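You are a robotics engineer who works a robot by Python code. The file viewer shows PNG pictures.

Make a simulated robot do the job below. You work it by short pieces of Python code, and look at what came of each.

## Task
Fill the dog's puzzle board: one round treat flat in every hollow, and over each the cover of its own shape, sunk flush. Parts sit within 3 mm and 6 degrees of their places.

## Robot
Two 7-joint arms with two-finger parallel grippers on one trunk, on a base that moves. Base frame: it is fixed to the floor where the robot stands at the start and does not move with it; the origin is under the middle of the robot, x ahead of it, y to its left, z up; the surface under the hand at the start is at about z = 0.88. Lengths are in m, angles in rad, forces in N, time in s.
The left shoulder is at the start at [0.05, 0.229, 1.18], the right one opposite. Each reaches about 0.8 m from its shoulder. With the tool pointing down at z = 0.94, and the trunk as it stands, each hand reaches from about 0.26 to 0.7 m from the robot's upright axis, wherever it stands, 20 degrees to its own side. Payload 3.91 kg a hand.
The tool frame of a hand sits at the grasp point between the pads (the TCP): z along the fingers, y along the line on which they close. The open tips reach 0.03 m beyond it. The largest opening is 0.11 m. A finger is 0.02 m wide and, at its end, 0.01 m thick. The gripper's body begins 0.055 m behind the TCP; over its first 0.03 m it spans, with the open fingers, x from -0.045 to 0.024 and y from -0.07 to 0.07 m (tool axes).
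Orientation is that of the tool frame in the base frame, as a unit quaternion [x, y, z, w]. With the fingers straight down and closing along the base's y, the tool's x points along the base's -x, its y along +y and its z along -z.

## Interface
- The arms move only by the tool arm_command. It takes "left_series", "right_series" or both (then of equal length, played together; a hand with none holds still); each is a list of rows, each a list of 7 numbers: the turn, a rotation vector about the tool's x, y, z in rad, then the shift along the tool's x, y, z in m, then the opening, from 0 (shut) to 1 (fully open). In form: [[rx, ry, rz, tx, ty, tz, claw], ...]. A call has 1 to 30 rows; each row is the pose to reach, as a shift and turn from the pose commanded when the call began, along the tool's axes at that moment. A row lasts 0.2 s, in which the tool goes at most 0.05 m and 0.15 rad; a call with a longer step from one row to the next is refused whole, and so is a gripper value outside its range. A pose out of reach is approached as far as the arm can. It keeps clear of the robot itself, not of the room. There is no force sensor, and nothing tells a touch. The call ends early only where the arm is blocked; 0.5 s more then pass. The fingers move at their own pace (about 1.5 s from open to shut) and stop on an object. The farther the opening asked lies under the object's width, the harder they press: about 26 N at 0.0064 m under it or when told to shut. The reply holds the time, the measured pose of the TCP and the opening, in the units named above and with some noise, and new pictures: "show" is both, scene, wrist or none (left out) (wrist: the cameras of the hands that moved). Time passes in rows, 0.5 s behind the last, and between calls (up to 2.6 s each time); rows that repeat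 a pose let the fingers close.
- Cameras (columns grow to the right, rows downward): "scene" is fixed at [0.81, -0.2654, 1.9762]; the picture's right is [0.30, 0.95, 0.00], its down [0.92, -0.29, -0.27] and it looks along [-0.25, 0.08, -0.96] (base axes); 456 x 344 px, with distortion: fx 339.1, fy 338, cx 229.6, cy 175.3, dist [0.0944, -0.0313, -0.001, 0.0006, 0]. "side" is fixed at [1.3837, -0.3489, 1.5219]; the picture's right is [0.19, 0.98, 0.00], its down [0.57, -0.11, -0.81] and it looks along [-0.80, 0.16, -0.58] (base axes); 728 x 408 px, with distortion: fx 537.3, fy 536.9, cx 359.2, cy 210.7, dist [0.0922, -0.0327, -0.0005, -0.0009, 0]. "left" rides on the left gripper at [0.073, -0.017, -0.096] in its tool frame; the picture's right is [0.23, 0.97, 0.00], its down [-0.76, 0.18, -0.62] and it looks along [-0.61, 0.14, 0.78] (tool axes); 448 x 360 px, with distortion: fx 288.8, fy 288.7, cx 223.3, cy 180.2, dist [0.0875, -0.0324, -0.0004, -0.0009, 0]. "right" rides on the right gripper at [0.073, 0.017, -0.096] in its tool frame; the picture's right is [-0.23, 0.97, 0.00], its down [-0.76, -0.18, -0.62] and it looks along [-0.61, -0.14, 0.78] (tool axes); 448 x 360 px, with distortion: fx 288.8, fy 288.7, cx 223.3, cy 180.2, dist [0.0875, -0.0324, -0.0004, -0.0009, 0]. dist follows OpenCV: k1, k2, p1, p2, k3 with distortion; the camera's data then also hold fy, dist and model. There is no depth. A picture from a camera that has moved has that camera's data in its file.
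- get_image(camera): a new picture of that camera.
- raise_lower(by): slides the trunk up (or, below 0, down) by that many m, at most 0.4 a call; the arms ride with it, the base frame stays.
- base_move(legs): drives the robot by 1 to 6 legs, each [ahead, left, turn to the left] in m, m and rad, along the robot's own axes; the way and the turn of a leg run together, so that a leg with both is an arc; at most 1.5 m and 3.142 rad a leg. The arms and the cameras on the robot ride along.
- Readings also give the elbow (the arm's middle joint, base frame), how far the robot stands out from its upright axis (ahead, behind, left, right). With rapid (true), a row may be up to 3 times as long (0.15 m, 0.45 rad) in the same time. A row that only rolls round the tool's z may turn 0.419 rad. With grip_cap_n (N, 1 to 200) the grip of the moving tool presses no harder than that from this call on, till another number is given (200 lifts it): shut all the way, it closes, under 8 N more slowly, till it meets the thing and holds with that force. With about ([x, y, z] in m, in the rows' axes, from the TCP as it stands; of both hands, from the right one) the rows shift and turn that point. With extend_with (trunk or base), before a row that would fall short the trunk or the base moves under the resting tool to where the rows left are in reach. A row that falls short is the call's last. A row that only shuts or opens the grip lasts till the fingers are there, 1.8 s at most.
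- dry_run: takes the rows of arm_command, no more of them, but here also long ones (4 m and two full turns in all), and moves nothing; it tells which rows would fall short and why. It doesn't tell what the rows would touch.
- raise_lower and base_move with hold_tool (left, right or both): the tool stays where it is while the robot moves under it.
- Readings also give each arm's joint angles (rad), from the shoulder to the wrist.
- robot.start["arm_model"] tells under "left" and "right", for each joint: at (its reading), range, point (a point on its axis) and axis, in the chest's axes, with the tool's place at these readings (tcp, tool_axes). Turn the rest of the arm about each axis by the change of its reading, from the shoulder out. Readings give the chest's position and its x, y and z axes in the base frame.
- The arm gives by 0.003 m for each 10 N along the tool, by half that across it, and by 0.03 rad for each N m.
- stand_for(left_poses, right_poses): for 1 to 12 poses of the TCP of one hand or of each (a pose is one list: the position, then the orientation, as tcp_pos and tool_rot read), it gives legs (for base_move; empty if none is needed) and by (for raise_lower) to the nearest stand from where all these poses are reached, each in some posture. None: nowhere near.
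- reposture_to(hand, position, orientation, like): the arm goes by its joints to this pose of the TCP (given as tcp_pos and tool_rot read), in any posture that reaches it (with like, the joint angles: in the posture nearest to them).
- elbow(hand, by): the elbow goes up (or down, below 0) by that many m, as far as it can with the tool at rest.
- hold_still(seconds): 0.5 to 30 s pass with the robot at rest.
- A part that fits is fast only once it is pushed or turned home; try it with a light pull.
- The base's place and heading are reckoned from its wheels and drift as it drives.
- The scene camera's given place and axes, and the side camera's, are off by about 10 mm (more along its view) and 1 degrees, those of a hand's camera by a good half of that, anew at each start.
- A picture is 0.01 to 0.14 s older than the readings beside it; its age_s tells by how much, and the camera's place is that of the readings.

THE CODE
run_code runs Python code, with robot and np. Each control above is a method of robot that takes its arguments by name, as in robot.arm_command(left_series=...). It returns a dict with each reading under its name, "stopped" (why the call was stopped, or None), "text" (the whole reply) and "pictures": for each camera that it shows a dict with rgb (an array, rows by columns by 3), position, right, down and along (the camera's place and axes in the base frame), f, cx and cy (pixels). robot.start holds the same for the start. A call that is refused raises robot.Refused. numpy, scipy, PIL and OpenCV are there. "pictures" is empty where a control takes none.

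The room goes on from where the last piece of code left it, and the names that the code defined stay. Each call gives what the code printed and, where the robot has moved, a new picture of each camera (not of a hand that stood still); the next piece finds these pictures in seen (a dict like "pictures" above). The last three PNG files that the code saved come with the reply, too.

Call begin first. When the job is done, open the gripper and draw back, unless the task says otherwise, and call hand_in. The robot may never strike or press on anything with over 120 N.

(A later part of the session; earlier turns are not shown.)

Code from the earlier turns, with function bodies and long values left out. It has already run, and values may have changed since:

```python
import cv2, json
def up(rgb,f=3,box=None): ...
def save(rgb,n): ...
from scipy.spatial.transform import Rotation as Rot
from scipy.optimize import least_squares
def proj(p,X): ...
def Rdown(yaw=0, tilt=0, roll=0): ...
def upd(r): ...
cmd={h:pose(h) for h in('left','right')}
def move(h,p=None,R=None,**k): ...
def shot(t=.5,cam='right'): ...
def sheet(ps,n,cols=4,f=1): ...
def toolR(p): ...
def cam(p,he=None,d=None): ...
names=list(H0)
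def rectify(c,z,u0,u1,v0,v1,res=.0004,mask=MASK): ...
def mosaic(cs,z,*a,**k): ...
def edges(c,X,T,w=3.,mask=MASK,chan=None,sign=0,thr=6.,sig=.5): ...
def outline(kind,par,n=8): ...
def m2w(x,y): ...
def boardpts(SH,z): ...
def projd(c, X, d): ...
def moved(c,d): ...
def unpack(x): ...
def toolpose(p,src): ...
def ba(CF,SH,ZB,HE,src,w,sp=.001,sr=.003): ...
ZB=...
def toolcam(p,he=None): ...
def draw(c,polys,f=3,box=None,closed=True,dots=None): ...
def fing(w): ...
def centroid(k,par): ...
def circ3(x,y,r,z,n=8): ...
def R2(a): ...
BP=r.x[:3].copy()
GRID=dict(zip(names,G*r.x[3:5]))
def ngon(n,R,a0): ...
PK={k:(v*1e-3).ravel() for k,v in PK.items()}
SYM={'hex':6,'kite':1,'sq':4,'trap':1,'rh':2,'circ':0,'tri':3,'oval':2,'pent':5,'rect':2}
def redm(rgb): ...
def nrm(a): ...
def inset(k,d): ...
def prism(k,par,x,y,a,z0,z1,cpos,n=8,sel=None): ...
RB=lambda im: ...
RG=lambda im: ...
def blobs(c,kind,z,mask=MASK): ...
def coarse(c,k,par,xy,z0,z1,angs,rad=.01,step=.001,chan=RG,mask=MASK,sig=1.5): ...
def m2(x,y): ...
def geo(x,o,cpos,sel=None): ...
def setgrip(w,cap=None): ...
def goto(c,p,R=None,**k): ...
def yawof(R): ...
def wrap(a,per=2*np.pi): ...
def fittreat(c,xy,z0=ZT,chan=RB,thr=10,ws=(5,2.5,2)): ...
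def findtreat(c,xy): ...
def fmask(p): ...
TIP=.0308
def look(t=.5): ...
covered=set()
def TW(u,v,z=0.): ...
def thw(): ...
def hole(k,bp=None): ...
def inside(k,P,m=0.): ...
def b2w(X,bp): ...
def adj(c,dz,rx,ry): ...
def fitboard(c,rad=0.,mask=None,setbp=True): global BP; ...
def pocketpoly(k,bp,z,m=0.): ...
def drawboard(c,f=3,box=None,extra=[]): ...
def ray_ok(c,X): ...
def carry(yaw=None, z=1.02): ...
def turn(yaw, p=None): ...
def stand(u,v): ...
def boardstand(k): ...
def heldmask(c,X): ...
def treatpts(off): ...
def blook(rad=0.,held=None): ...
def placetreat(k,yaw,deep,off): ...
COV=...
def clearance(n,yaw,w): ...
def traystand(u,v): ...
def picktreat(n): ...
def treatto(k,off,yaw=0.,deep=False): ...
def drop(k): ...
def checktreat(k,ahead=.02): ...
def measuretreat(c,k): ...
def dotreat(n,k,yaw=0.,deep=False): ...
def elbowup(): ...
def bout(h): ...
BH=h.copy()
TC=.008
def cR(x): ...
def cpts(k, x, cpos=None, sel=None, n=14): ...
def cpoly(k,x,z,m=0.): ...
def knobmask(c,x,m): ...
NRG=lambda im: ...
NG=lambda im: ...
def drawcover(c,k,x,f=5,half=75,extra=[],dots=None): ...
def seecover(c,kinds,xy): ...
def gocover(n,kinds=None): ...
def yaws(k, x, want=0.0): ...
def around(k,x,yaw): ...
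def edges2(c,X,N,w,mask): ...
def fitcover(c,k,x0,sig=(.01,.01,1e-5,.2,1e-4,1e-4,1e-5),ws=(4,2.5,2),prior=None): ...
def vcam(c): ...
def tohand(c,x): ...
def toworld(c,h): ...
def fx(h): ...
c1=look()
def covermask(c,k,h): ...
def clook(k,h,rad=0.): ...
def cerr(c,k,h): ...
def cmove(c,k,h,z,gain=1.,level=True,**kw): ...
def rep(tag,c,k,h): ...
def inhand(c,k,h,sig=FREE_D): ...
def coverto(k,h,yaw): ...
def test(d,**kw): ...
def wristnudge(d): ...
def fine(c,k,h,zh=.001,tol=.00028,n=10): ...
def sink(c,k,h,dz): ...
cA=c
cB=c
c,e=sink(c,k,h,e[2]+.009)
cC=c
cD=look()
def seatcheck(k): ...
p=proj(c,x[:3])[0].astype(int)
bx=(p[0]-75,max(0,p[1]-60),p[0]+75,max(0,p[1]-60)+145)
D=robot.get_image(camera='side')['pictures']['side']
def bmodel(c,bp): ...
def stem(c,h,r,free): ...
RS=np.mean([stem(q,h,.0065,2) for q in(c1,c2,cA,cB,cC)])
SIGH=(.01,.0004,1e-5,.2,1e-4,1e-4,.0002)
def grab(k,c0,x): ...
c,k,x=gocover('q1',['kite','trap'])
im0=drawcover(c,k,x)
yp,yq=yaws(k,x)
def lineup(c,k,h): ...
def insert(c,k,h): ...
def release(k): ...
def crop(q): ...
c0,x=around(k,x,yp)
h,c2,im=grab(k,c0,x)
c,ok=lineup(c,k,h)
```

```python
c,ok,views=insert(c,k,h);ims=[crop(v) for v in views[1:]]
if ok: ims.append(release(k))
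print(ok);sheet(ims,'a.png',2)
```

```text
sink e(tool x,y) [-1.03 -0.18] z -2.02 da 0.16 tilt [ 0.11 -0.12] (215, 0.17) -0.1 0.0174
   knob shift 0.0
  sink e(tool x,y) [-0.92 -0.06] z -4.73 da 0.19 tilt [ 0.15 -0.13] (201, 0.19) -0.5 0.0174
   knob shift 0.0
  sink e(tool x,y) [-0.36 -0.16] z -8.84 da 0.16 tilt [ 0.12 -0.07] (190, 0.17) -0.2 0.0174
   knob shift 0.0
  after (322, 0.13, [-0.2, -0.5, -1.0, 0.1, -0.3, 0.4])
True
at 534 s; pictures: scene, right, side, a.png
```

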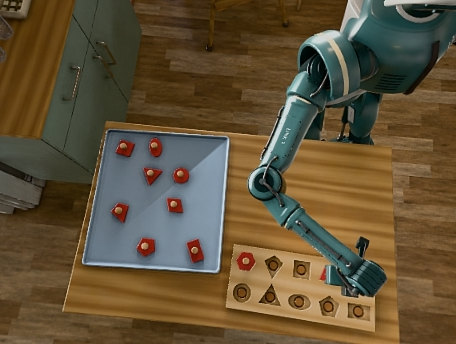

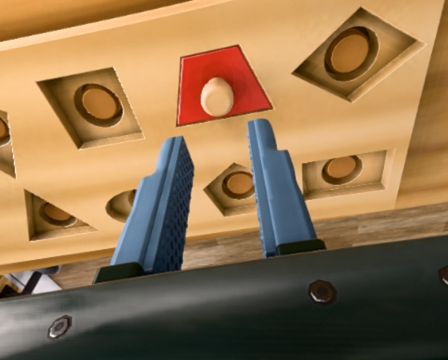

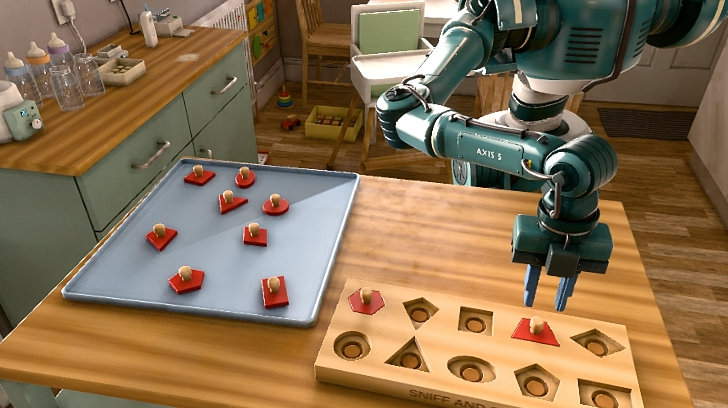

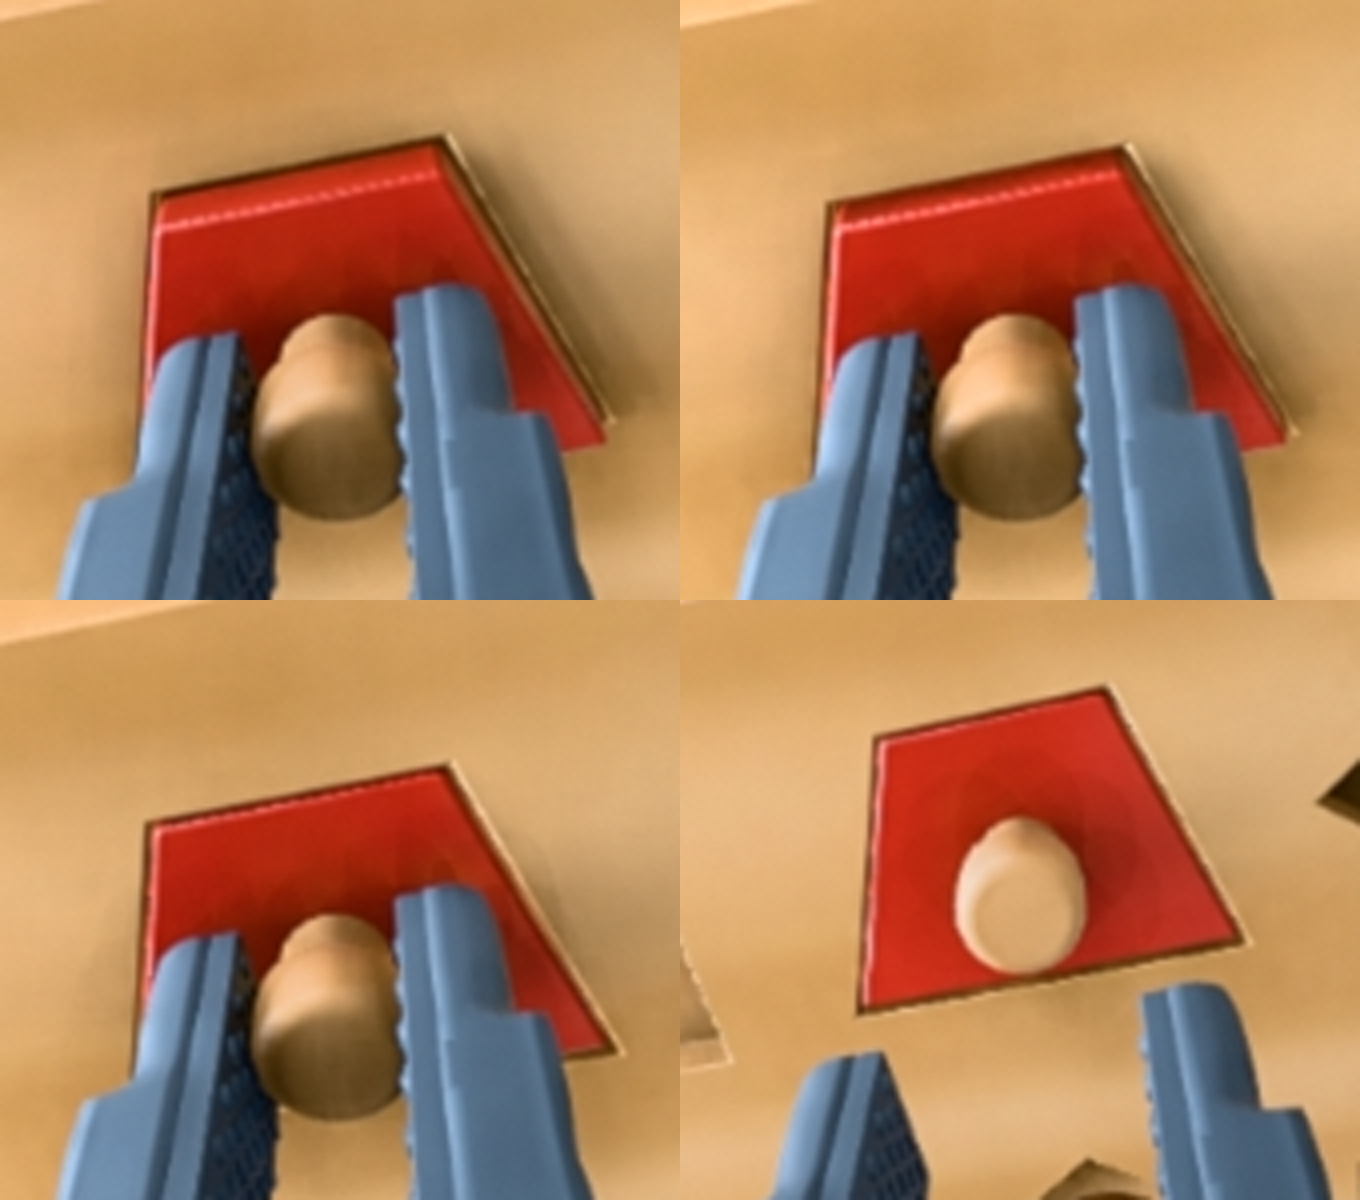

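```python
def yaws(k,x):
    if not SYM[k]: return 0.,0.
    per=2*np.pi/SYM[k];d=wrap(x[3]-BP[2],per);best=None
    for m in(-1,0,1):
        dd=d+m*per;yp=float(np.clip(dd,-1.45,3.1));cost=abs(yp-dd)*3+abs(yp)*.3
        if best is None or cost<best[0]: best=(cost,yp,yp-dd)
    return best[1:]
def docover(n,kinds=None):
    global c,k,h,x
    c,k,x=gocover(n,kinds);im0=drawcover(c,k,x,4,85);yp,yq=yaws(k,x);print(k,'yaws',round(yp,2),round(yq,2))
    assert len(fitcover.e)>15
    c0,x=around(k,x,yp);assert np.linalg.norm(x[:2]-c0['T'][:2])<.002
    h,c2,im=grab(k,c0,x);del COV[n]
    c=coverto(k,h,yq);ds=stem(c,h,RS,0)-stem(c2,h,RS,0);print('  knob shift on the way',round(ds*1e3,2));assert abs(ds)<.0004
    c,ok=lineup(c,k,h);ims=[cv2.resize(im0,(680,600)),crop(c)]
    if ok or np.linalg.norm(cerr(c,k,h)[1][:2])<.0005:
        c,ok,views=insert(c,k,h);ims.append(crop(c))
        if ok: ims.append(release(k))
    print(k,'done' if ok else 'NOT done');return ok,ims
ok,ims=docover('q2',['kite','trap']);sheet(ims,'a.png',2)
```

```text
elbow 0.058 [0.6311, -0.1233, 1.1911] None
 seen [('kite', np.float64(4.76), 51, 0.14), ('trap', np.float64(3.44), 29, 0.16)] [-1.1 -0.8]
kite yaws 0.48 0.0
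 around [-0.5 -0.2] 12.7 92.64 35 0.05
  shut [ -0.33  -0.35 -43.52  87.71  -0.23   0.03   0.82] 32 0.05 0.0178 stem x -0.31
  up [ -0.38  -0.33 -43.52  87.65  -0.23   0.03   0.84] 33 0.09 0.0178 stem x -0.32
  up [ -0.36  -0.39 -43.52  87.65  -0.23   0.03   0.81] 33 0.06 0.0178 stem x -0.31
  high e(tool x,y) [-1.07 -2.91] z 63.11 da -0.16 tilt [-0.24  0.1 ] (270, 0.12) 0.4 0.0178
  inhand [ -0.43  -0.34 -43.52  87.39  -0.23   0.03   1.  ] 32 0.08 [ 1.344  0.937 -1.229  1.417  1.414 -1.705  0.965]
  knob shift on the way 0.05
  8mm e(tool x,y) [ 0.77 -0.86] z 7.77 da -0.14 tilt [-0.14  0.21] (194, 0.14) -0.3 0.0178
  low e(tool x,y) [-0.29 -0.54] z 1.44 da -0.13 tilt [ 0.29 -0.07] (180, 0.15) 0.1 0.0178
  fine e(tool x,y) [-0.35 -0.6 ] z 1.44 da -0.14 tilt [ 0.28 -0.07] (179, 0.16) 0.1 0.0178
  fine e(tool x,y) [-0.28  0.57] z 1.42 da -0.15 tilt [ 0.24 -0.01] (183, 0.16) 0.2 0.0178
  fine e(tool x,y) [ 0.67 -0.71] z 1.42 da -0.15 tilt [ 0.3  -0.04] (173, 0.14) -0.6 0.0178
  fine e(tool x,y) [-0.23  0.59] z 1.47 da -0.12 tilt [ 0.33 -0.03] (177, 0.14) 0.1 0.0178
  fine e(tool x,y) [-0.23  0.39] z 1.43 da -0.13 tilt [ 0.33 -0.03] (176, 0.15) 0.1 0.0178
  fine e(tool x,y) [-0.39 -0.66] z 1.28 da -0.14 tilt [ 0.27 -0.02] (180, 0.15) -0.3 0.0178
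  fine e(tool x,y) [0.8  0.28] z 1.29 da -0.12 tilt [0.32 0.03] (172, 0.15) -0.3 0.0178
  fine e(tool x,y) [-0.28  0.52] z 1.15 da -0.13 tilt [ 0.3 -0. ] (180, 0.16) 0.6 0.0178
  fine e(tool x,y) [-0.36 -0.6 ] z 1.11 da -0.14 tilt [ 0.3  -0.02] (178, 0.15) 0.3 0.0178
  fine e(tool x,y) [0.82 0.37] z 1.16 da -0.12 tilt [0.35 0.05] (172, 0.15) -0.2 0.0178
kite NOT done
at 571 s; pictures: scene, right, left, side, a.png
```

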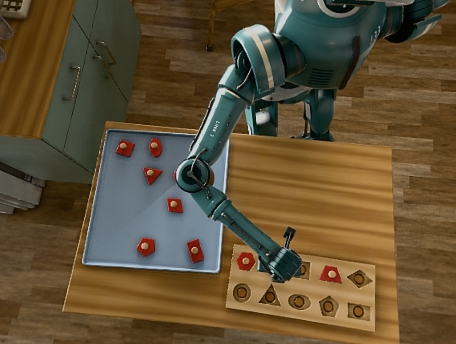

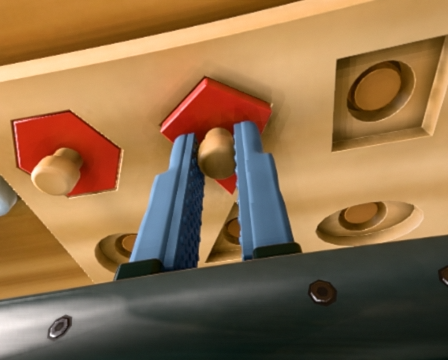

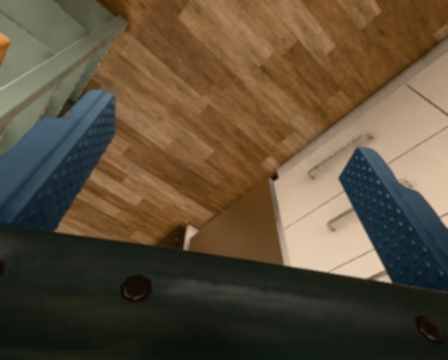

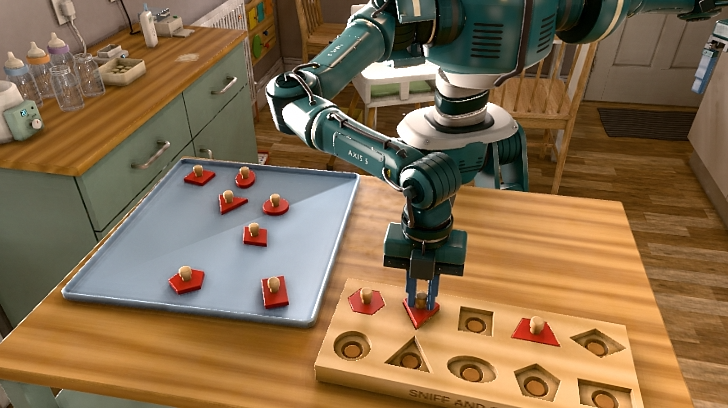

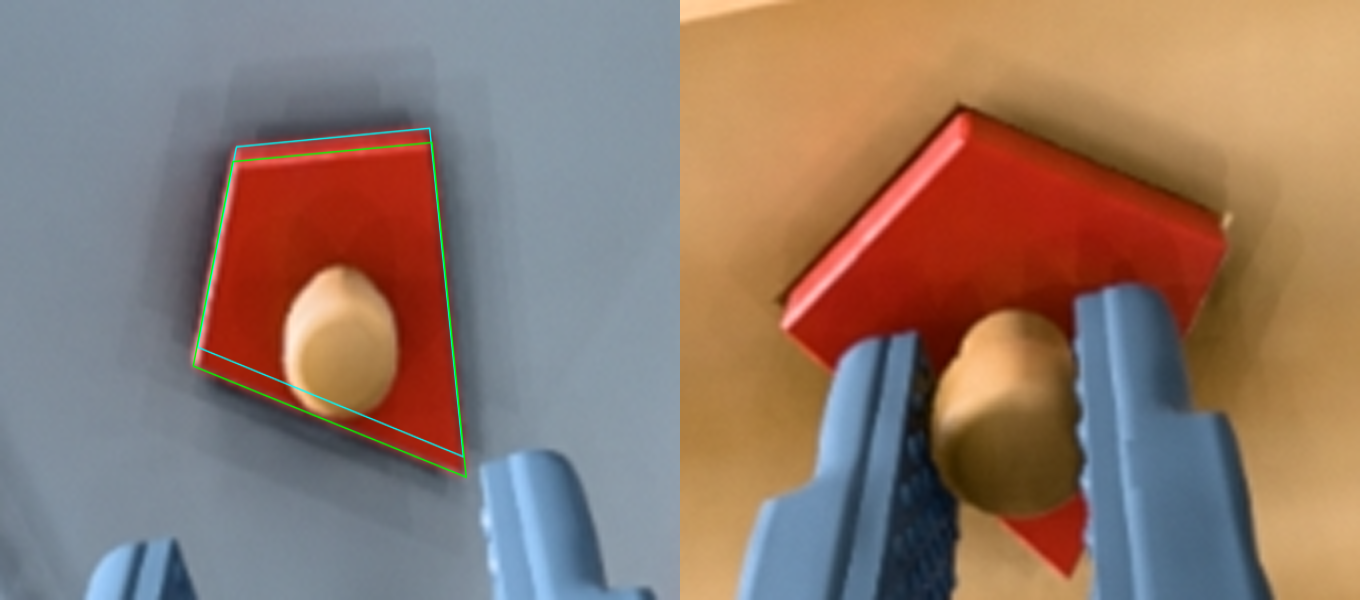

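```python
QA=np.radians(.5)
def tstep(t=(0,0,0),r=(0,0,0),**kw):
    p,R=cmd['right'];return move('right',p+R.apply(np.array(t,float)*1e-3),R*Rot.from_rotvec(np.array(r,float)*QA),**kw)
def fine(c,k,h,tol=.33,n=7):
    for it in range(n+1):
        x,e,da=cerr(c,k,h);Ri=c['Rt'].inv();et=Ri.apply(np.r_[e[:2],0])*1e3;tl=Ri.apply([x[4],x[5],0])/QA;L=-h[2]*1e3*QA
        t=[0,0,0];r=[0,0,0]
        # turn about tool y shifts the cover along +x, about tool x along -y
        for ax,ra,sg in((0,1,1),(1,0,-1)):
            opts=[(abs(et[ax]+a+sg*b*L)+.1*abs(tl[ra]+b)+.08*(a!=0)+.05*(b!=0),a,b) for a in range(-4,5) for b in(-1,0,1) if abs(tl[ra]+b)<1.45 or b==0]
            if abs(et[ax])>tol: _,t[ax],r[ra]=min(opts)
        r[2]=int(round(da/QA)) if abs(da)>.006 else 0
        t[2]=int(round((e[2]-.0011)*1e3)) if not .0004<e[2]<.0019 else 0
        if not any(t) and not any(r): return c,True
        if it==n: break
        tstep(t,r,dp=.004);c=clook(k,h);rep('fine %s %s'%(t,r),c,k,h)
    return c,False
def sink(c,k,h,dz):
    tstep((0,0,round(dz*1e3)),dp=.00101);c=clook(k,h);e,da=rep('sink',c,k,h);return c,e
def finish(c,k,h):
    c,ok=fine(c,k,h);ims=[crop(c)]
    if ok or np.linalg.norm(cerr(c,k,h)[1][:2])<.0006:
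        c,ok,views=insert(c,k,h);ims.append(crop(c))
        if ok: ims.append(release(k))
    print(k,'done' if ok else 'NOT done');return ok,ims
c=clook(k,h);ok,ims=finish(c,k,h);sheet(ims,'a.png',2)
```

```text
fine [-1, 0, 0] [1, 0, 0] e(tool x,y) [-0.33  0.54] z 0.96 da -0.14 tilt [-0.24  0.08] (178, 0.17) 0.1 0.0178
  fine [0, -1, 0] [-1, 1, 0] e(tool x,y) [-0.29 -0.57] z 0.92 da -0.14 tilt [0.43 0.42] (177, 0.16) 0.0 0.0178
  fine [0, 1, 0] [1, 0, 0] e(tool x,y) [-0.33 -0.61] z 1.0 da -0.13 tilt [-0.04  0.6 ] (176, 0.16) 0.1 0.0178
  fine [1, 0, 0] [-1, -1, 0] e(tool x,y) [0.71 0.33] z 0.93 da -0.13 tilt [ 0.31 -0.06] (172, 0.16) 0.5 0.0178
  fine [-1, 0, 0] [1, 1, 0] e(tool x,y) [-0.35 -0.5 ] z 0.91 da -0.13 tilt [-0.03  0.63] (176, 0.16) 0.4 0.0178
  fine [1, 0, 0] [-1, -1, 0] e(tool x,y) [0.74 0.36] z 0.92 da -0.14 tilt [ 0.3  -0.02] (174, 0.16) -0.3 0.0178
  fine [-1, 0, 0] [1, 0, 0] e(tool x,y) [-0.44 -0.51] z 0.9 da -0.11 tilt [-0.16  0.12] (176, 0.14) -0.2 0.0178
kite NOT done
at 578 s; pictures: scene, side, a.png
```

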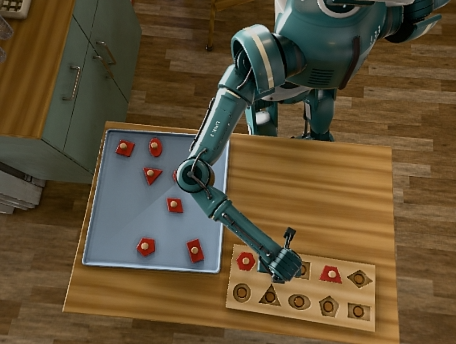

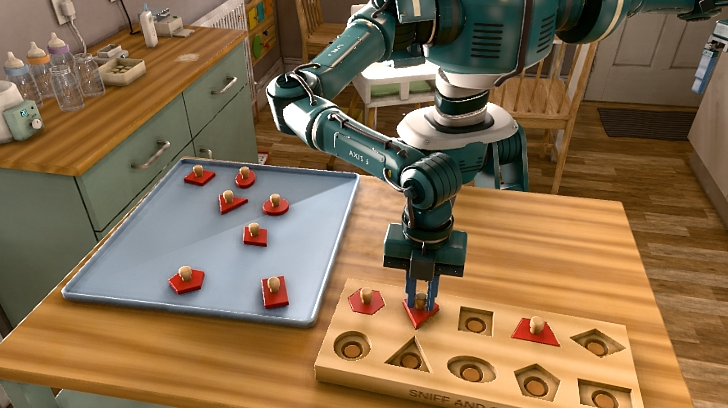

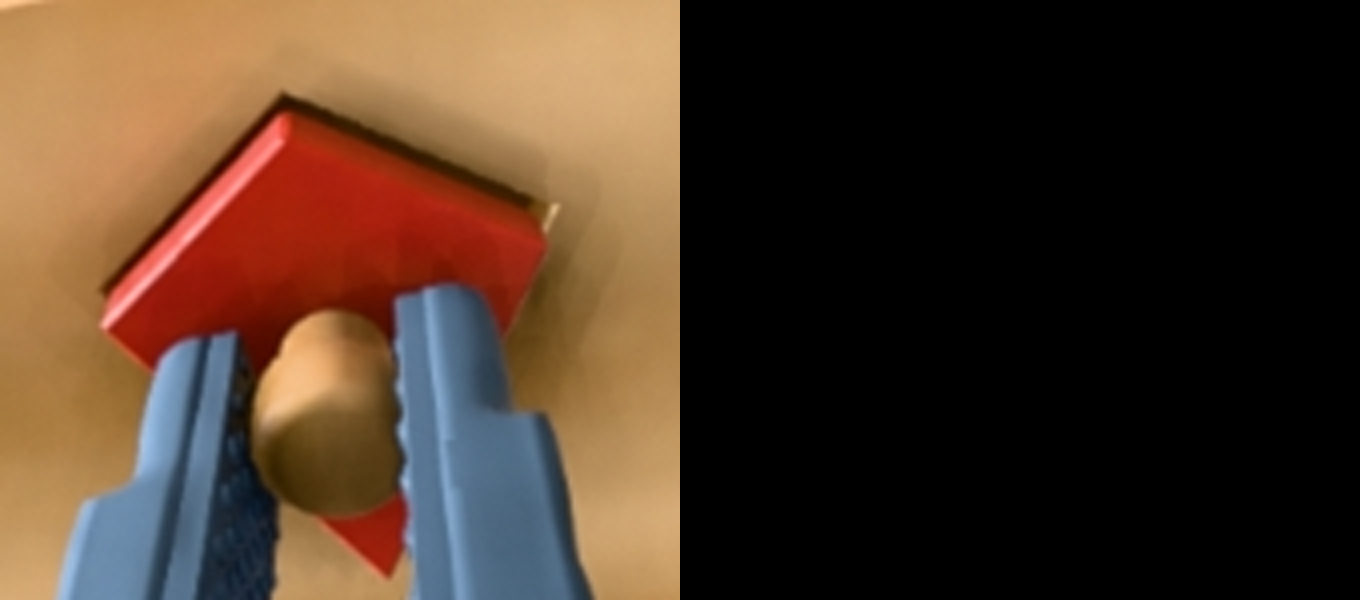

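```python
def fine(c,k,h,n=6):
    for it in range(n+1):
        x,e,da=cerr(c,k,h);Ri=c['Rt'].inv();et=Ri.apply(np.r_[e[:2],0])*1e3
        t=[0.,0.,0.];r=[0,0,0]
        for ax in(0,1):
            if abs(et[ax])>.62: t[ax]=-round(float(et[ax]),1) if abs(et[ax])>1 else -float(np.sign(et[ax]))*.8
        r[2]=round(da/QA,1) if abs(da)>.006 else 0
        t[2]=int(round((e[2]-.0011)*1e3)) if not .0003<e[2]<.0021 else 0
        if not any(t) and not any(r): return c,True
        if it==n: break
        tstep(t,r,dp=.004);c=clook(k,h);rep('fine %s %s'%(t,r),c,k,h)
    return c,False
ok,ims=finish(c,k,h);sheet(ims,'a.png',2)
```

```text
fine [-0.8, 0.0, 0] [0, 0, 0] e(tool x,y) [-1.44 -0.33] z 0.93 da -0.13 tilt [-0.17  0.13] (179, 0.13) -0.4 0.0178
  fine [1.4, 0.0, 0] [0, 0, 0] e(tool x,y) [ 0.09 -0.33] z 0.85 da -0.13 tilt [-0.18  0.13] (175, 0.15) -0.3 0.0178
  sink e(tool x,y) [ 0.06 -0.32] z -2.03 da -0.12 tilt [-0.14  0.14] (170, 0.15) 0.3 0.0178
   knob shift 0.0
  sink e(tool x,y) [ 0.02 -0.2 ] z -4.49 da -0.13 tilt [-0.19  0.13] (162, 0.13) -0.1 0.0178
   knob shift 0.01
  sink e(tool x,y) [ 0.04 -0.35] z -8.02 da -0.13 tilt [-0.15  0.12] (153, 0.15) 0.1 0.0178
   knob shift 0.01
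  after (246, 0.17, [-0.9, -0.5, -3.2, 0.2, -0.7, 0.4])
kite done
at 588 s; pictures: scene, right, side, a.png
```

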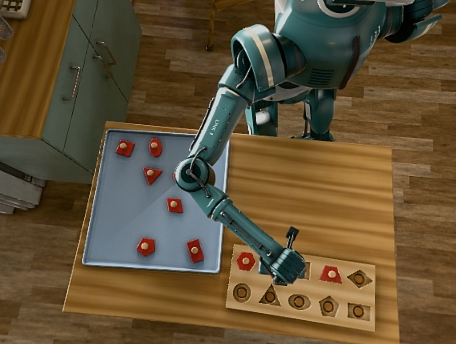

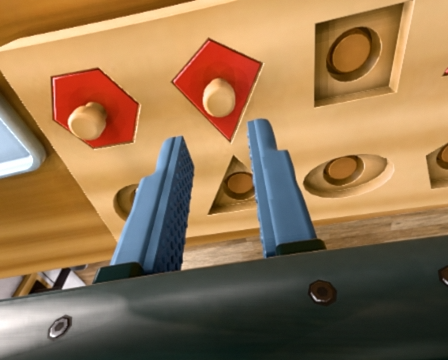

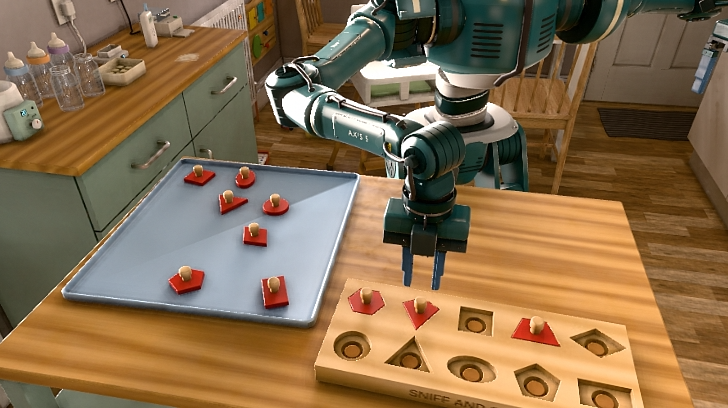

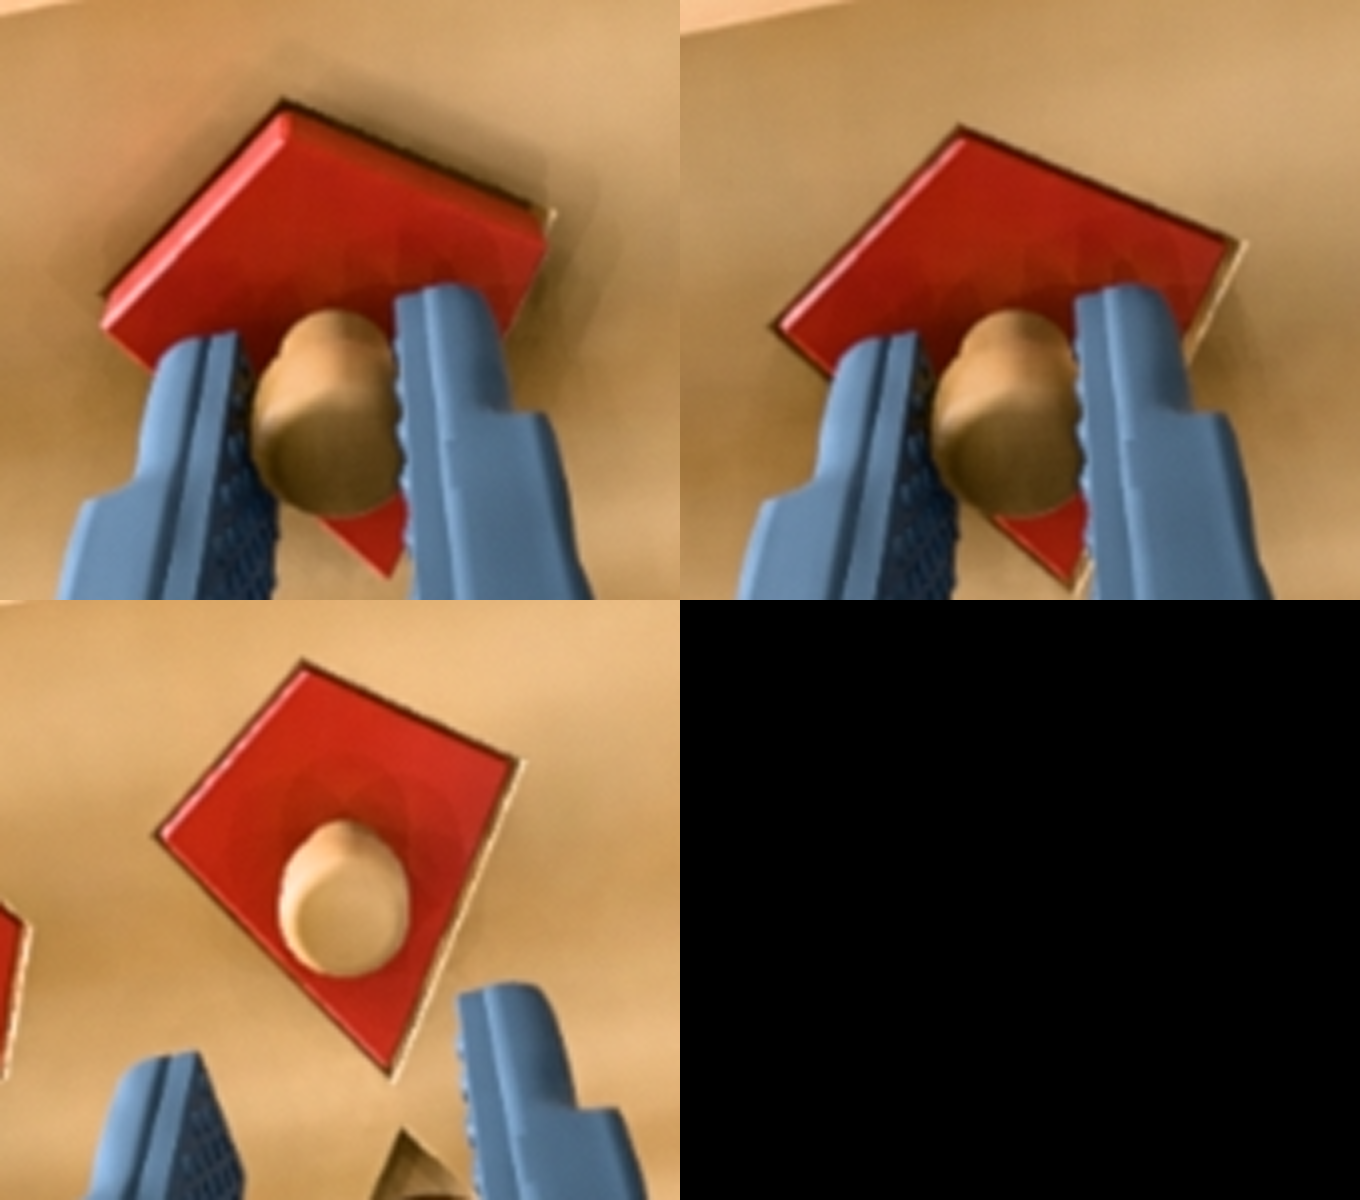

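```python
def fine(c,k,h,n=6):
    for it in range(n+1):
        x,e,da=cerr(c,k,h);et=c['Rt'].inv().apply(np.r_[e[:2],0])*1e3;tol=.33 if it<3 else .55
        bad=abs(et[:2])>tol;rz=round(da/QA,1) if abs(da)>.006 else 0;tz=int(round((e[2]-.0011)*1e3)) if not .0003<e[2]<.0021 else 0
        if not bad.any() and not rz and not tz: return c,True
        if it==n: break
        out=np.where(bad&(abs(et[:2])<1.2),np.sign(et[:2])*1.6,0.);t=np.where(bad,-et[:2],0.)
        if out.any(): tstep((*out,-1 if e[2]<.0008 else 0));tz+=1 if e[2]<.0008 else 0
        tstep((*(t-out),tz),(0,0,rz));c=clook(k,h);rep('fine',c,k,h)
    return c,False
ok,ims=docover('tri');sheet(ims,'a.png',2)
```

```text
seen [('tri', np.float64(4.63), 38, 0.2)] [ 1.4 -4.9]
tri yaws 1.04 0.0
 around [-0.5 -0.4] 13.9 4.53 19 0.09
  shut [ -0.16  -0.2  -44.1  -32.13  -0.    -0.26   0.65] 21 0.05 0.0177 stem x -0.04
  up [ -0.15  -0.17 -44.1  -32.21  -0.    -0.23   0.65] 21 0.05 0.0177 stem x -0.04
  up [ -0.05  -0.14 -44.1  -32.22  -0.    -0.23   0.65] 21 0.05 0.0177 stem x -0.04
  high e(tool x,y) [0.03 1.51] z 61.09 da -0.21 tilt [ 0.04 -0.21] (188, 0.12) 0.4 0.0177
  inhand [  1.19   0.34 -44.1  -32.22  -0.    -0.23   0.67] 20 0.09 [ 1.333  0.833 -1.061  0.937  1.244 -1.737  0.56 ]
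  knob shift on the way 0.13
  8mm e(tool x,y) [0.75 0.18] z 8.7 da -0.2 tilt [-0.01 -0.23] (151, 0.17) 0.0 0.0177
  low e(tool x,y) [ 0.54 -0.15] z 0.89 da 0.31 tilt [-0.35  0.33] (143, 0.17) -0.2 0.0177
  fine e(tool x,y) [-0.41  0.11] z 0.85 da 0.28 tilt [-0.36  0.36] (145, 0.19) -0.0 0.0177
  fine e(tool x,y) [0.05 0.11] z 0.72 da 0.28 tilt [-0.35  0.37] (143, 0.18) 0.1 0.0177
  sink e(tool x,y) [ 0.05 -0.  ] z -1.81 da 0.3 tilt [-0.37  0.24] (143, 0.2) 0.2 0.0177
   knob shift -0.0
  sink e(tool x,y) [ 0.06 -0.  ] z -4.6 da 0.29 tilt [-0.32  0.36] (141, 0.19) -0.5 0.0177
   knob shift 0.0
  sink e(tool x,y) [-0.2  -0.06] z -8.09 da 0.3 tilt [-0.29  0.26] (136, 0.17) -0.2 0.0177
   knob shift 0.01
  after (169, 0.14, [-0.3, 0.6, 1.1, -0.3, -0.3, 0.0])
tri done
at 626 s; pictures: scene, right, left, side, a.png
```

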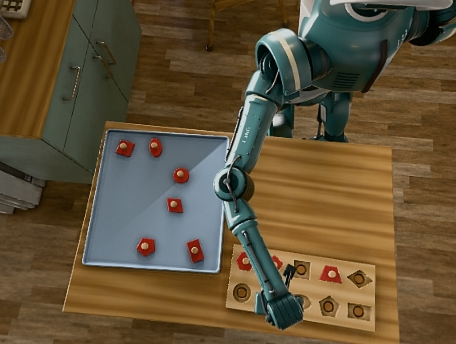

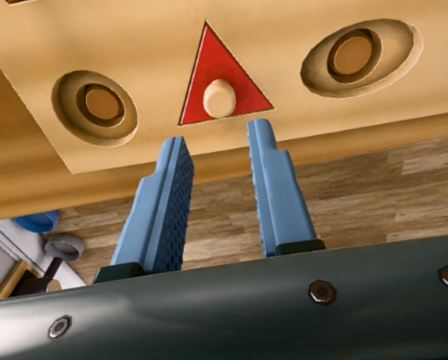

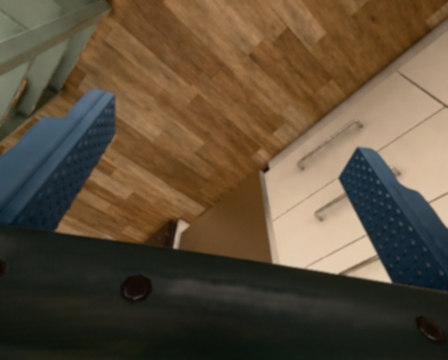

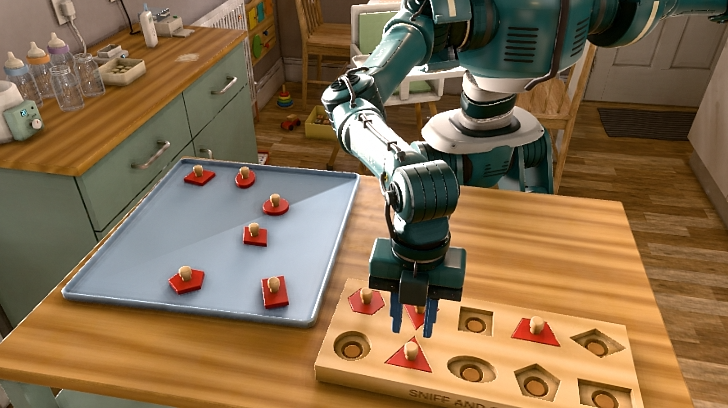

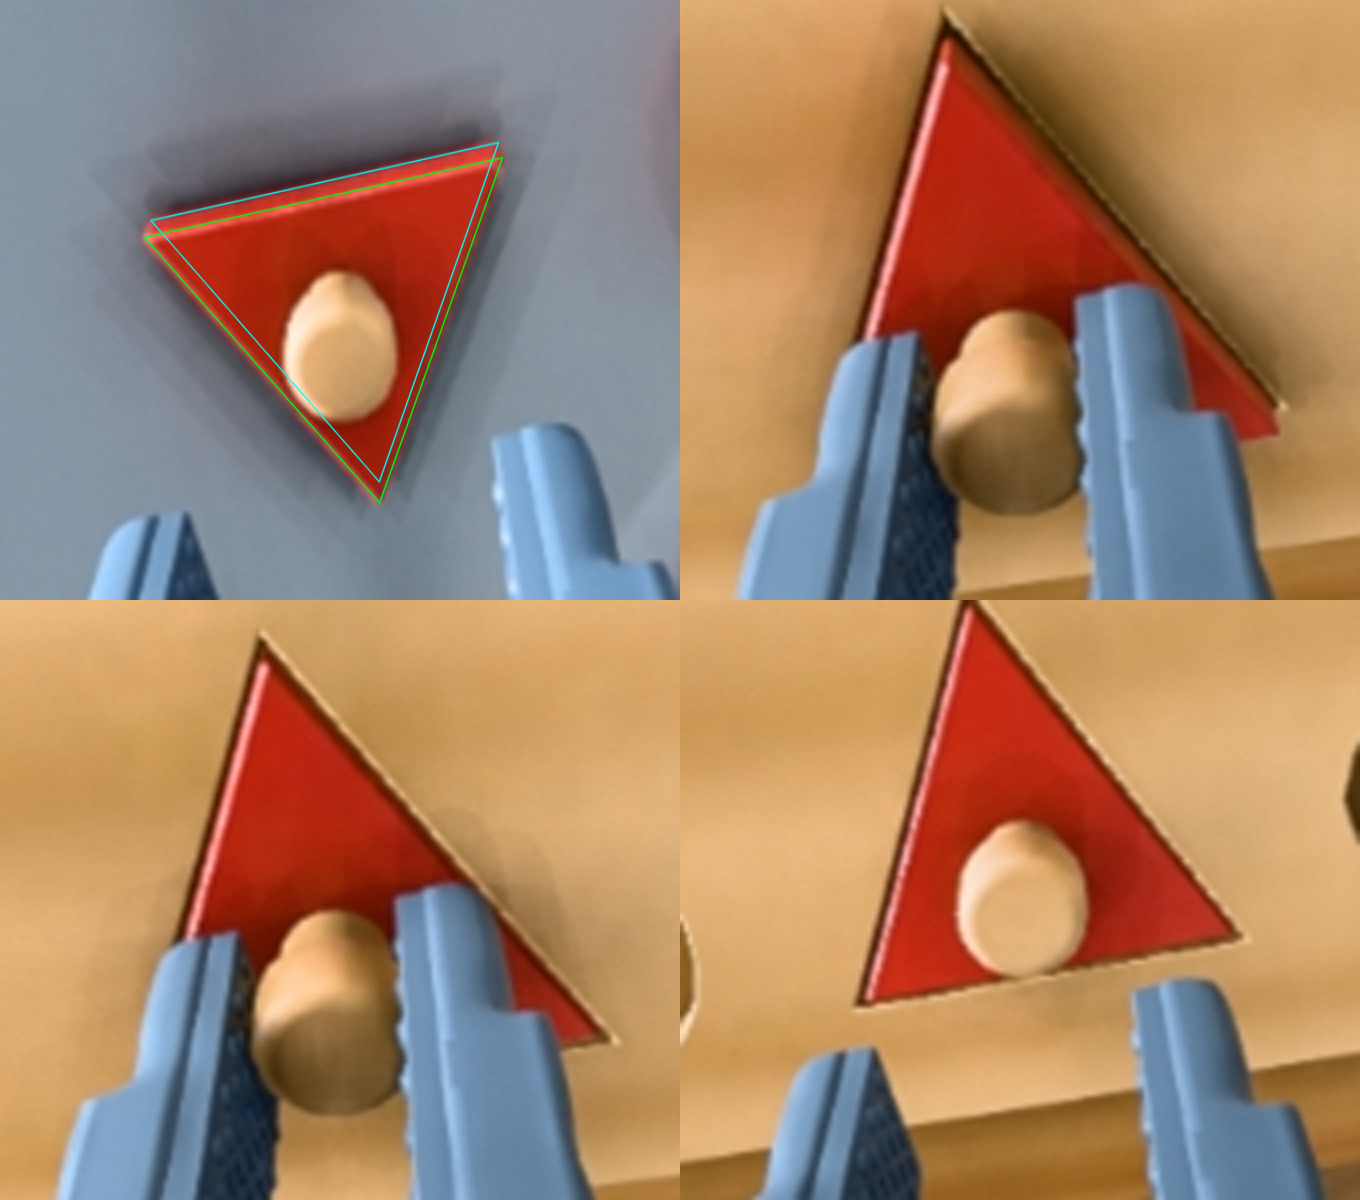

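```python
def coverto(k,h,yaw):
    carry();turn(yaw);boardstand(k);turn(yaw,np.r_[hole(k),1.02]+Rdown(thw()+yaw).apply([-.008,0,0]));c=clook(k,h,.025);rep('high',c,k,h)
    c2=dict(c);c2['mask']=covermask(c,k,h);coverto.im=cv2.resize(measuretreat(c2,k)[:,:450],(680,600));return c
_doc=docover
def docover2(n,kinds=None):
    ok,ims=_doc(n,kinds);ims.insert(1,coverto.im);return ok,ims
ok,ims=docover2('oval');sheet(ims,'a.png',3,.85)
```

```text
seen [('oval', np.float64(4.85), 67, 0.17)] [ 1.  -3.5]
oval yaws -1.26 0.0
 around [-0.5  0.4] 13.2 171.78 37 0.15
  shut [  0.15  -0.22 -43.94 -92.04   0.13  -0.27   0.75] 43 0.17 0.0175 stem x -0.09
  up [  0.04  -0.19 -43.94 -92.08   0.13  -0.23   0.76] 43 0.18 0.0175 stem x -0.1
  up [  0.1   -0.21 -43.94 -92.17   0.13  -0.23   0.77] 43 0.18 0.0175 stem x -0.07
  high e(tool x,y) [-8.05 -5.6 ] z 63.93 da -0.3 tilt [ 0.   -0.45] (171, 0.14) -0.0 0.0175
 treat in oval off mm [ 0.6 -0.1] r 11.1 40 0.08
  knob shift on the way -0.08
  8mm e(tool x,y) [0.54 0.31] z 7.42 da -0.3 tilt [ 0.12 -0.02] (87, 0.19) 0.6 0.0175
  low e(tool x,y) [-0.44  0.16] z 1.24 da 0.25 tilt [-0.26  0.17] (81, 0.2) 0.2 0.0175
  fine e(tool x,y) [-0.54 -0.07] z 0.98 da 0.24 tilt [-0.25  0.17] (81, 0.21) 0.3 0.0175
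  fine e(tool x,y) [ 0.65 -0.13] z 0.98 da 0.16 tilt [-0.37  0.11] (84, 0.12) -0.3 0.0175
  fine e(tool x,y) [ 0.1 -0. ] z 0.84 da 0.17 tilt [-0.38  0.1 ] (82, 0.17) 0.2 0.0175
  sink e(tool x,y) [-0.13 -0.18] z -2.46 da 0.22 tilt [-0.29  0.16] (80, 0.18) 0.1 0.0175
   knob shift -0.0
  sink e(tool x,y) [-0.19  0.32] z -4.75 da 0.22 tilt [-0.3   0.16] (79, 0.21) -0.0 0.0175
   knob shift 0.0
  sink e(tool x,y) [-0.13 -0.08] z -8.38 da 0.21 tilt [-0.24  0.1 ] (79, 0.18) -0.2 0.0175
   knob shift 0.01
  after (123, 0.13, [0.0, -0.3, -1.1, -0.1, -0.5, 0.3])
oval done
at 668 s; pictures: scene, right, left, side, a.png
```

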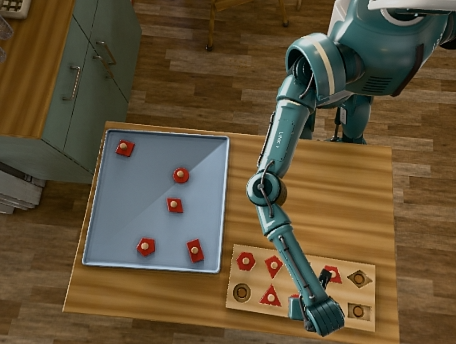

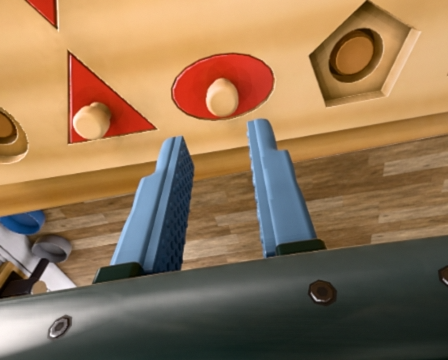

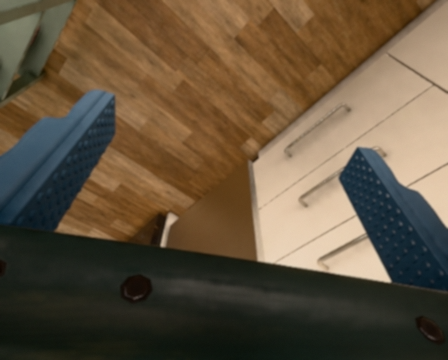

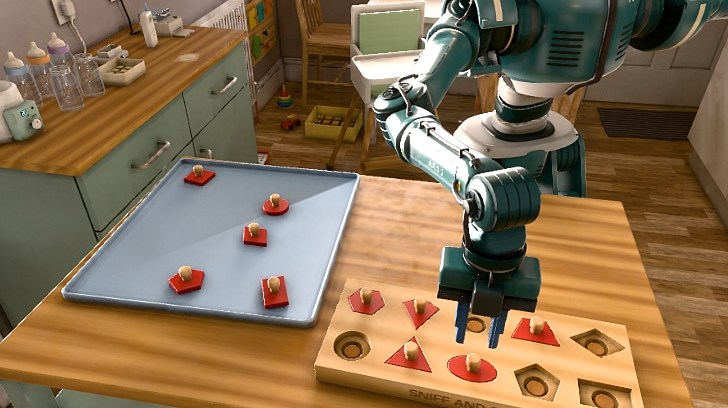

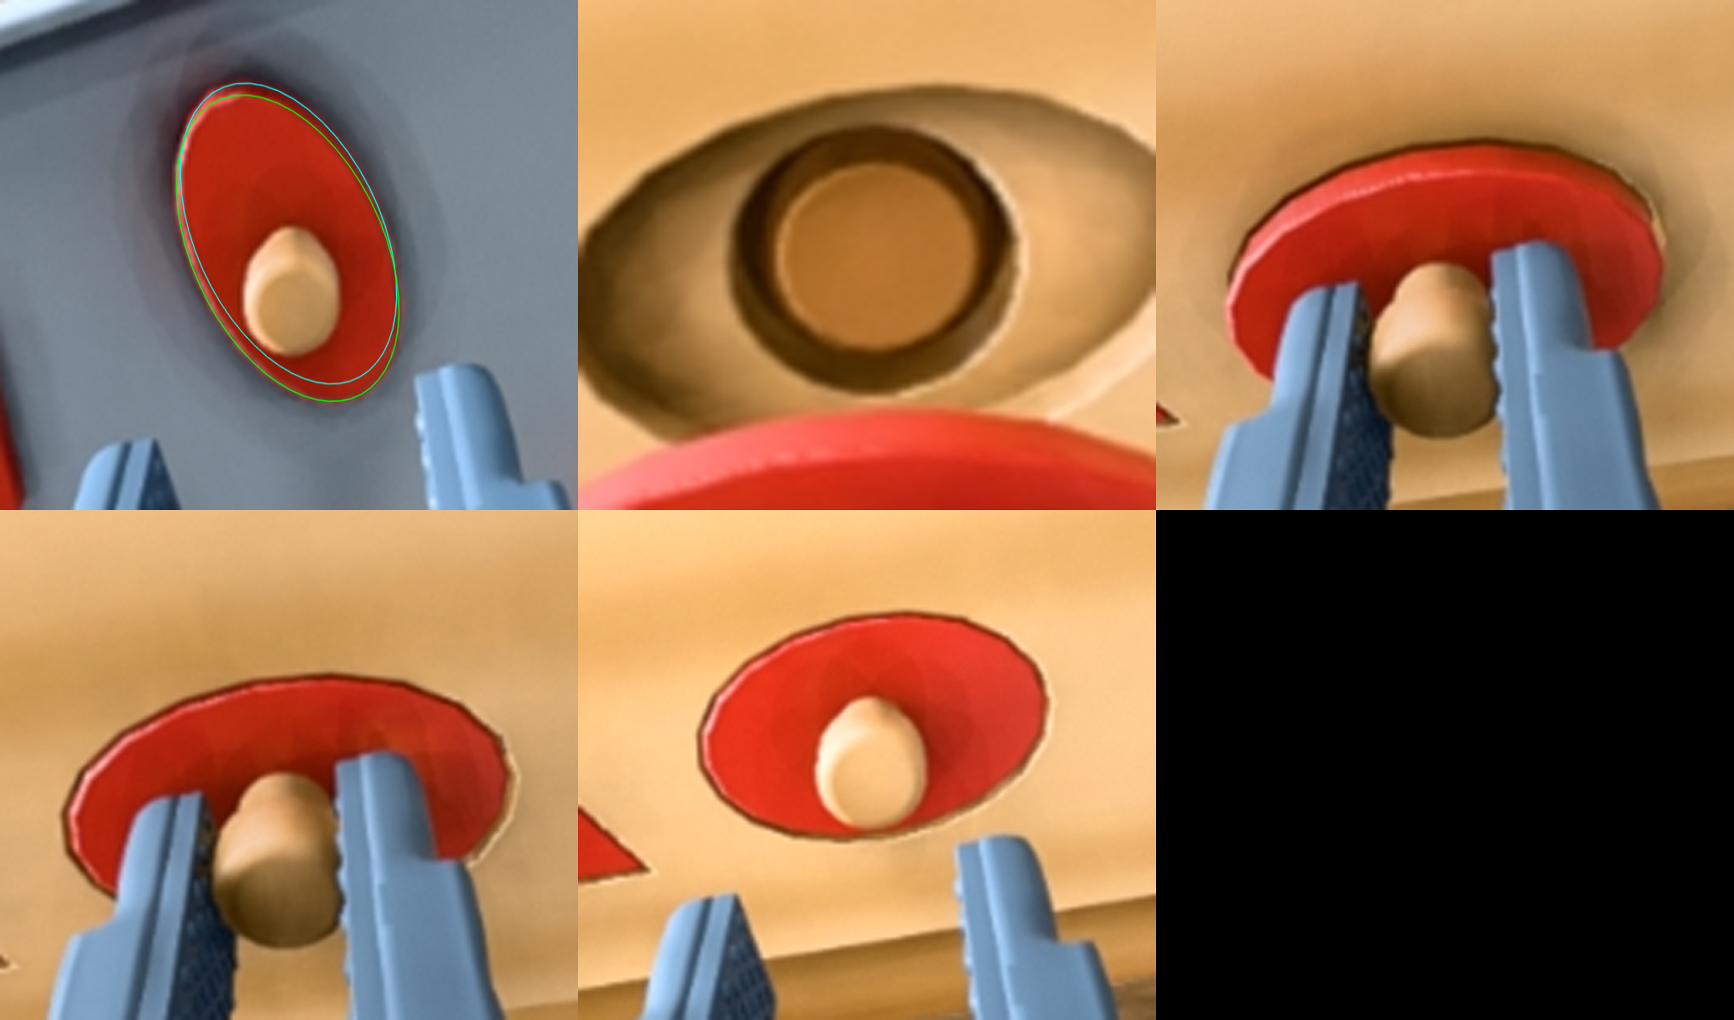

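```python
ok,ims=docover2('sq');sheet(ims,'a.png',3,.85)
```

```text
seen [('sq', np.float64(5.04), 52, 0.15)] [ 3.8 -2.3]
sq yaws -0.16 0.0
 around [ 0.3 -0.3] 13.7 56.39 26 0.08
  shut [  0.31  -0.13 -44.56  88.05   0.32   0.47   0.78] 29 0.08 0.0173 stem x 0.27
  up [  0.28  -0.14 -44.56  88.04   0.23   0.23   0.79] 29 0.08 0.0173 stem x 0.27
  up [  0.29  -0.13 -44.56  88.     0.23   0.23   0.83] 29 0.06 0.0173 stem x 0.27
  high e(tool x,y) [-5.8  -2.56] z 62.4 da -0.31 tilt [0.18 0.11] (247, 0.13) -0.5 0.0173
 treat in sq off mm [ 0.1 -0.3] r 11.2 27 0.04
  knob shift on the way -0.01
  8mm e(tool x,y) [-0.79 -0.61] z 7.39 da 0.22 tilt [0.25 0.06] (132, 0.18) -0.5 0.0173
  low e(tool x,y) [0.38 0.38] z 0.92 da 0.19 tilt [0.2  0.05] (108, 0.13) -0.3 0.0173
  fine e(tool x,y) [ 0.62 -0.29] z 1.9 da 0.22 tilt [0.19 0.01] (108, 0.14) -0.2 0.0173
  fine e(tool x,y) [ 0.11 -0.16] z 1.93 da 0.22 tilt [0.2  0.01] (110, 0.13) -0.3 0.0173
  sink e(tool x,y) [ 0.06 -0.2 ] z -2.15 da 0.21 tilt [0.2  0.05] (101, 0.11) -0.2 0.0173
   knob shift 0.0
  sink e(tool x,y) [-0.02 -0.19] z -5.07 da 0.18 tilt [0.18 0.02] (98, 0.14) -0.7 0.0173
   knob shift 0.01
  sink e(tool x,y) [-0.02 -0.36] z -8.5 da 0.22 tilt [ 0.09 -0.02] (89, 0.1) -0.6 0.0173
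   knob shift 0.05
  after (216, 0.13, [-0.1, 0.1, 0.8, -0.1, 0.0, 0.8])
sq done
at 709 s; pictures: scene, right, left, side, a.png
```

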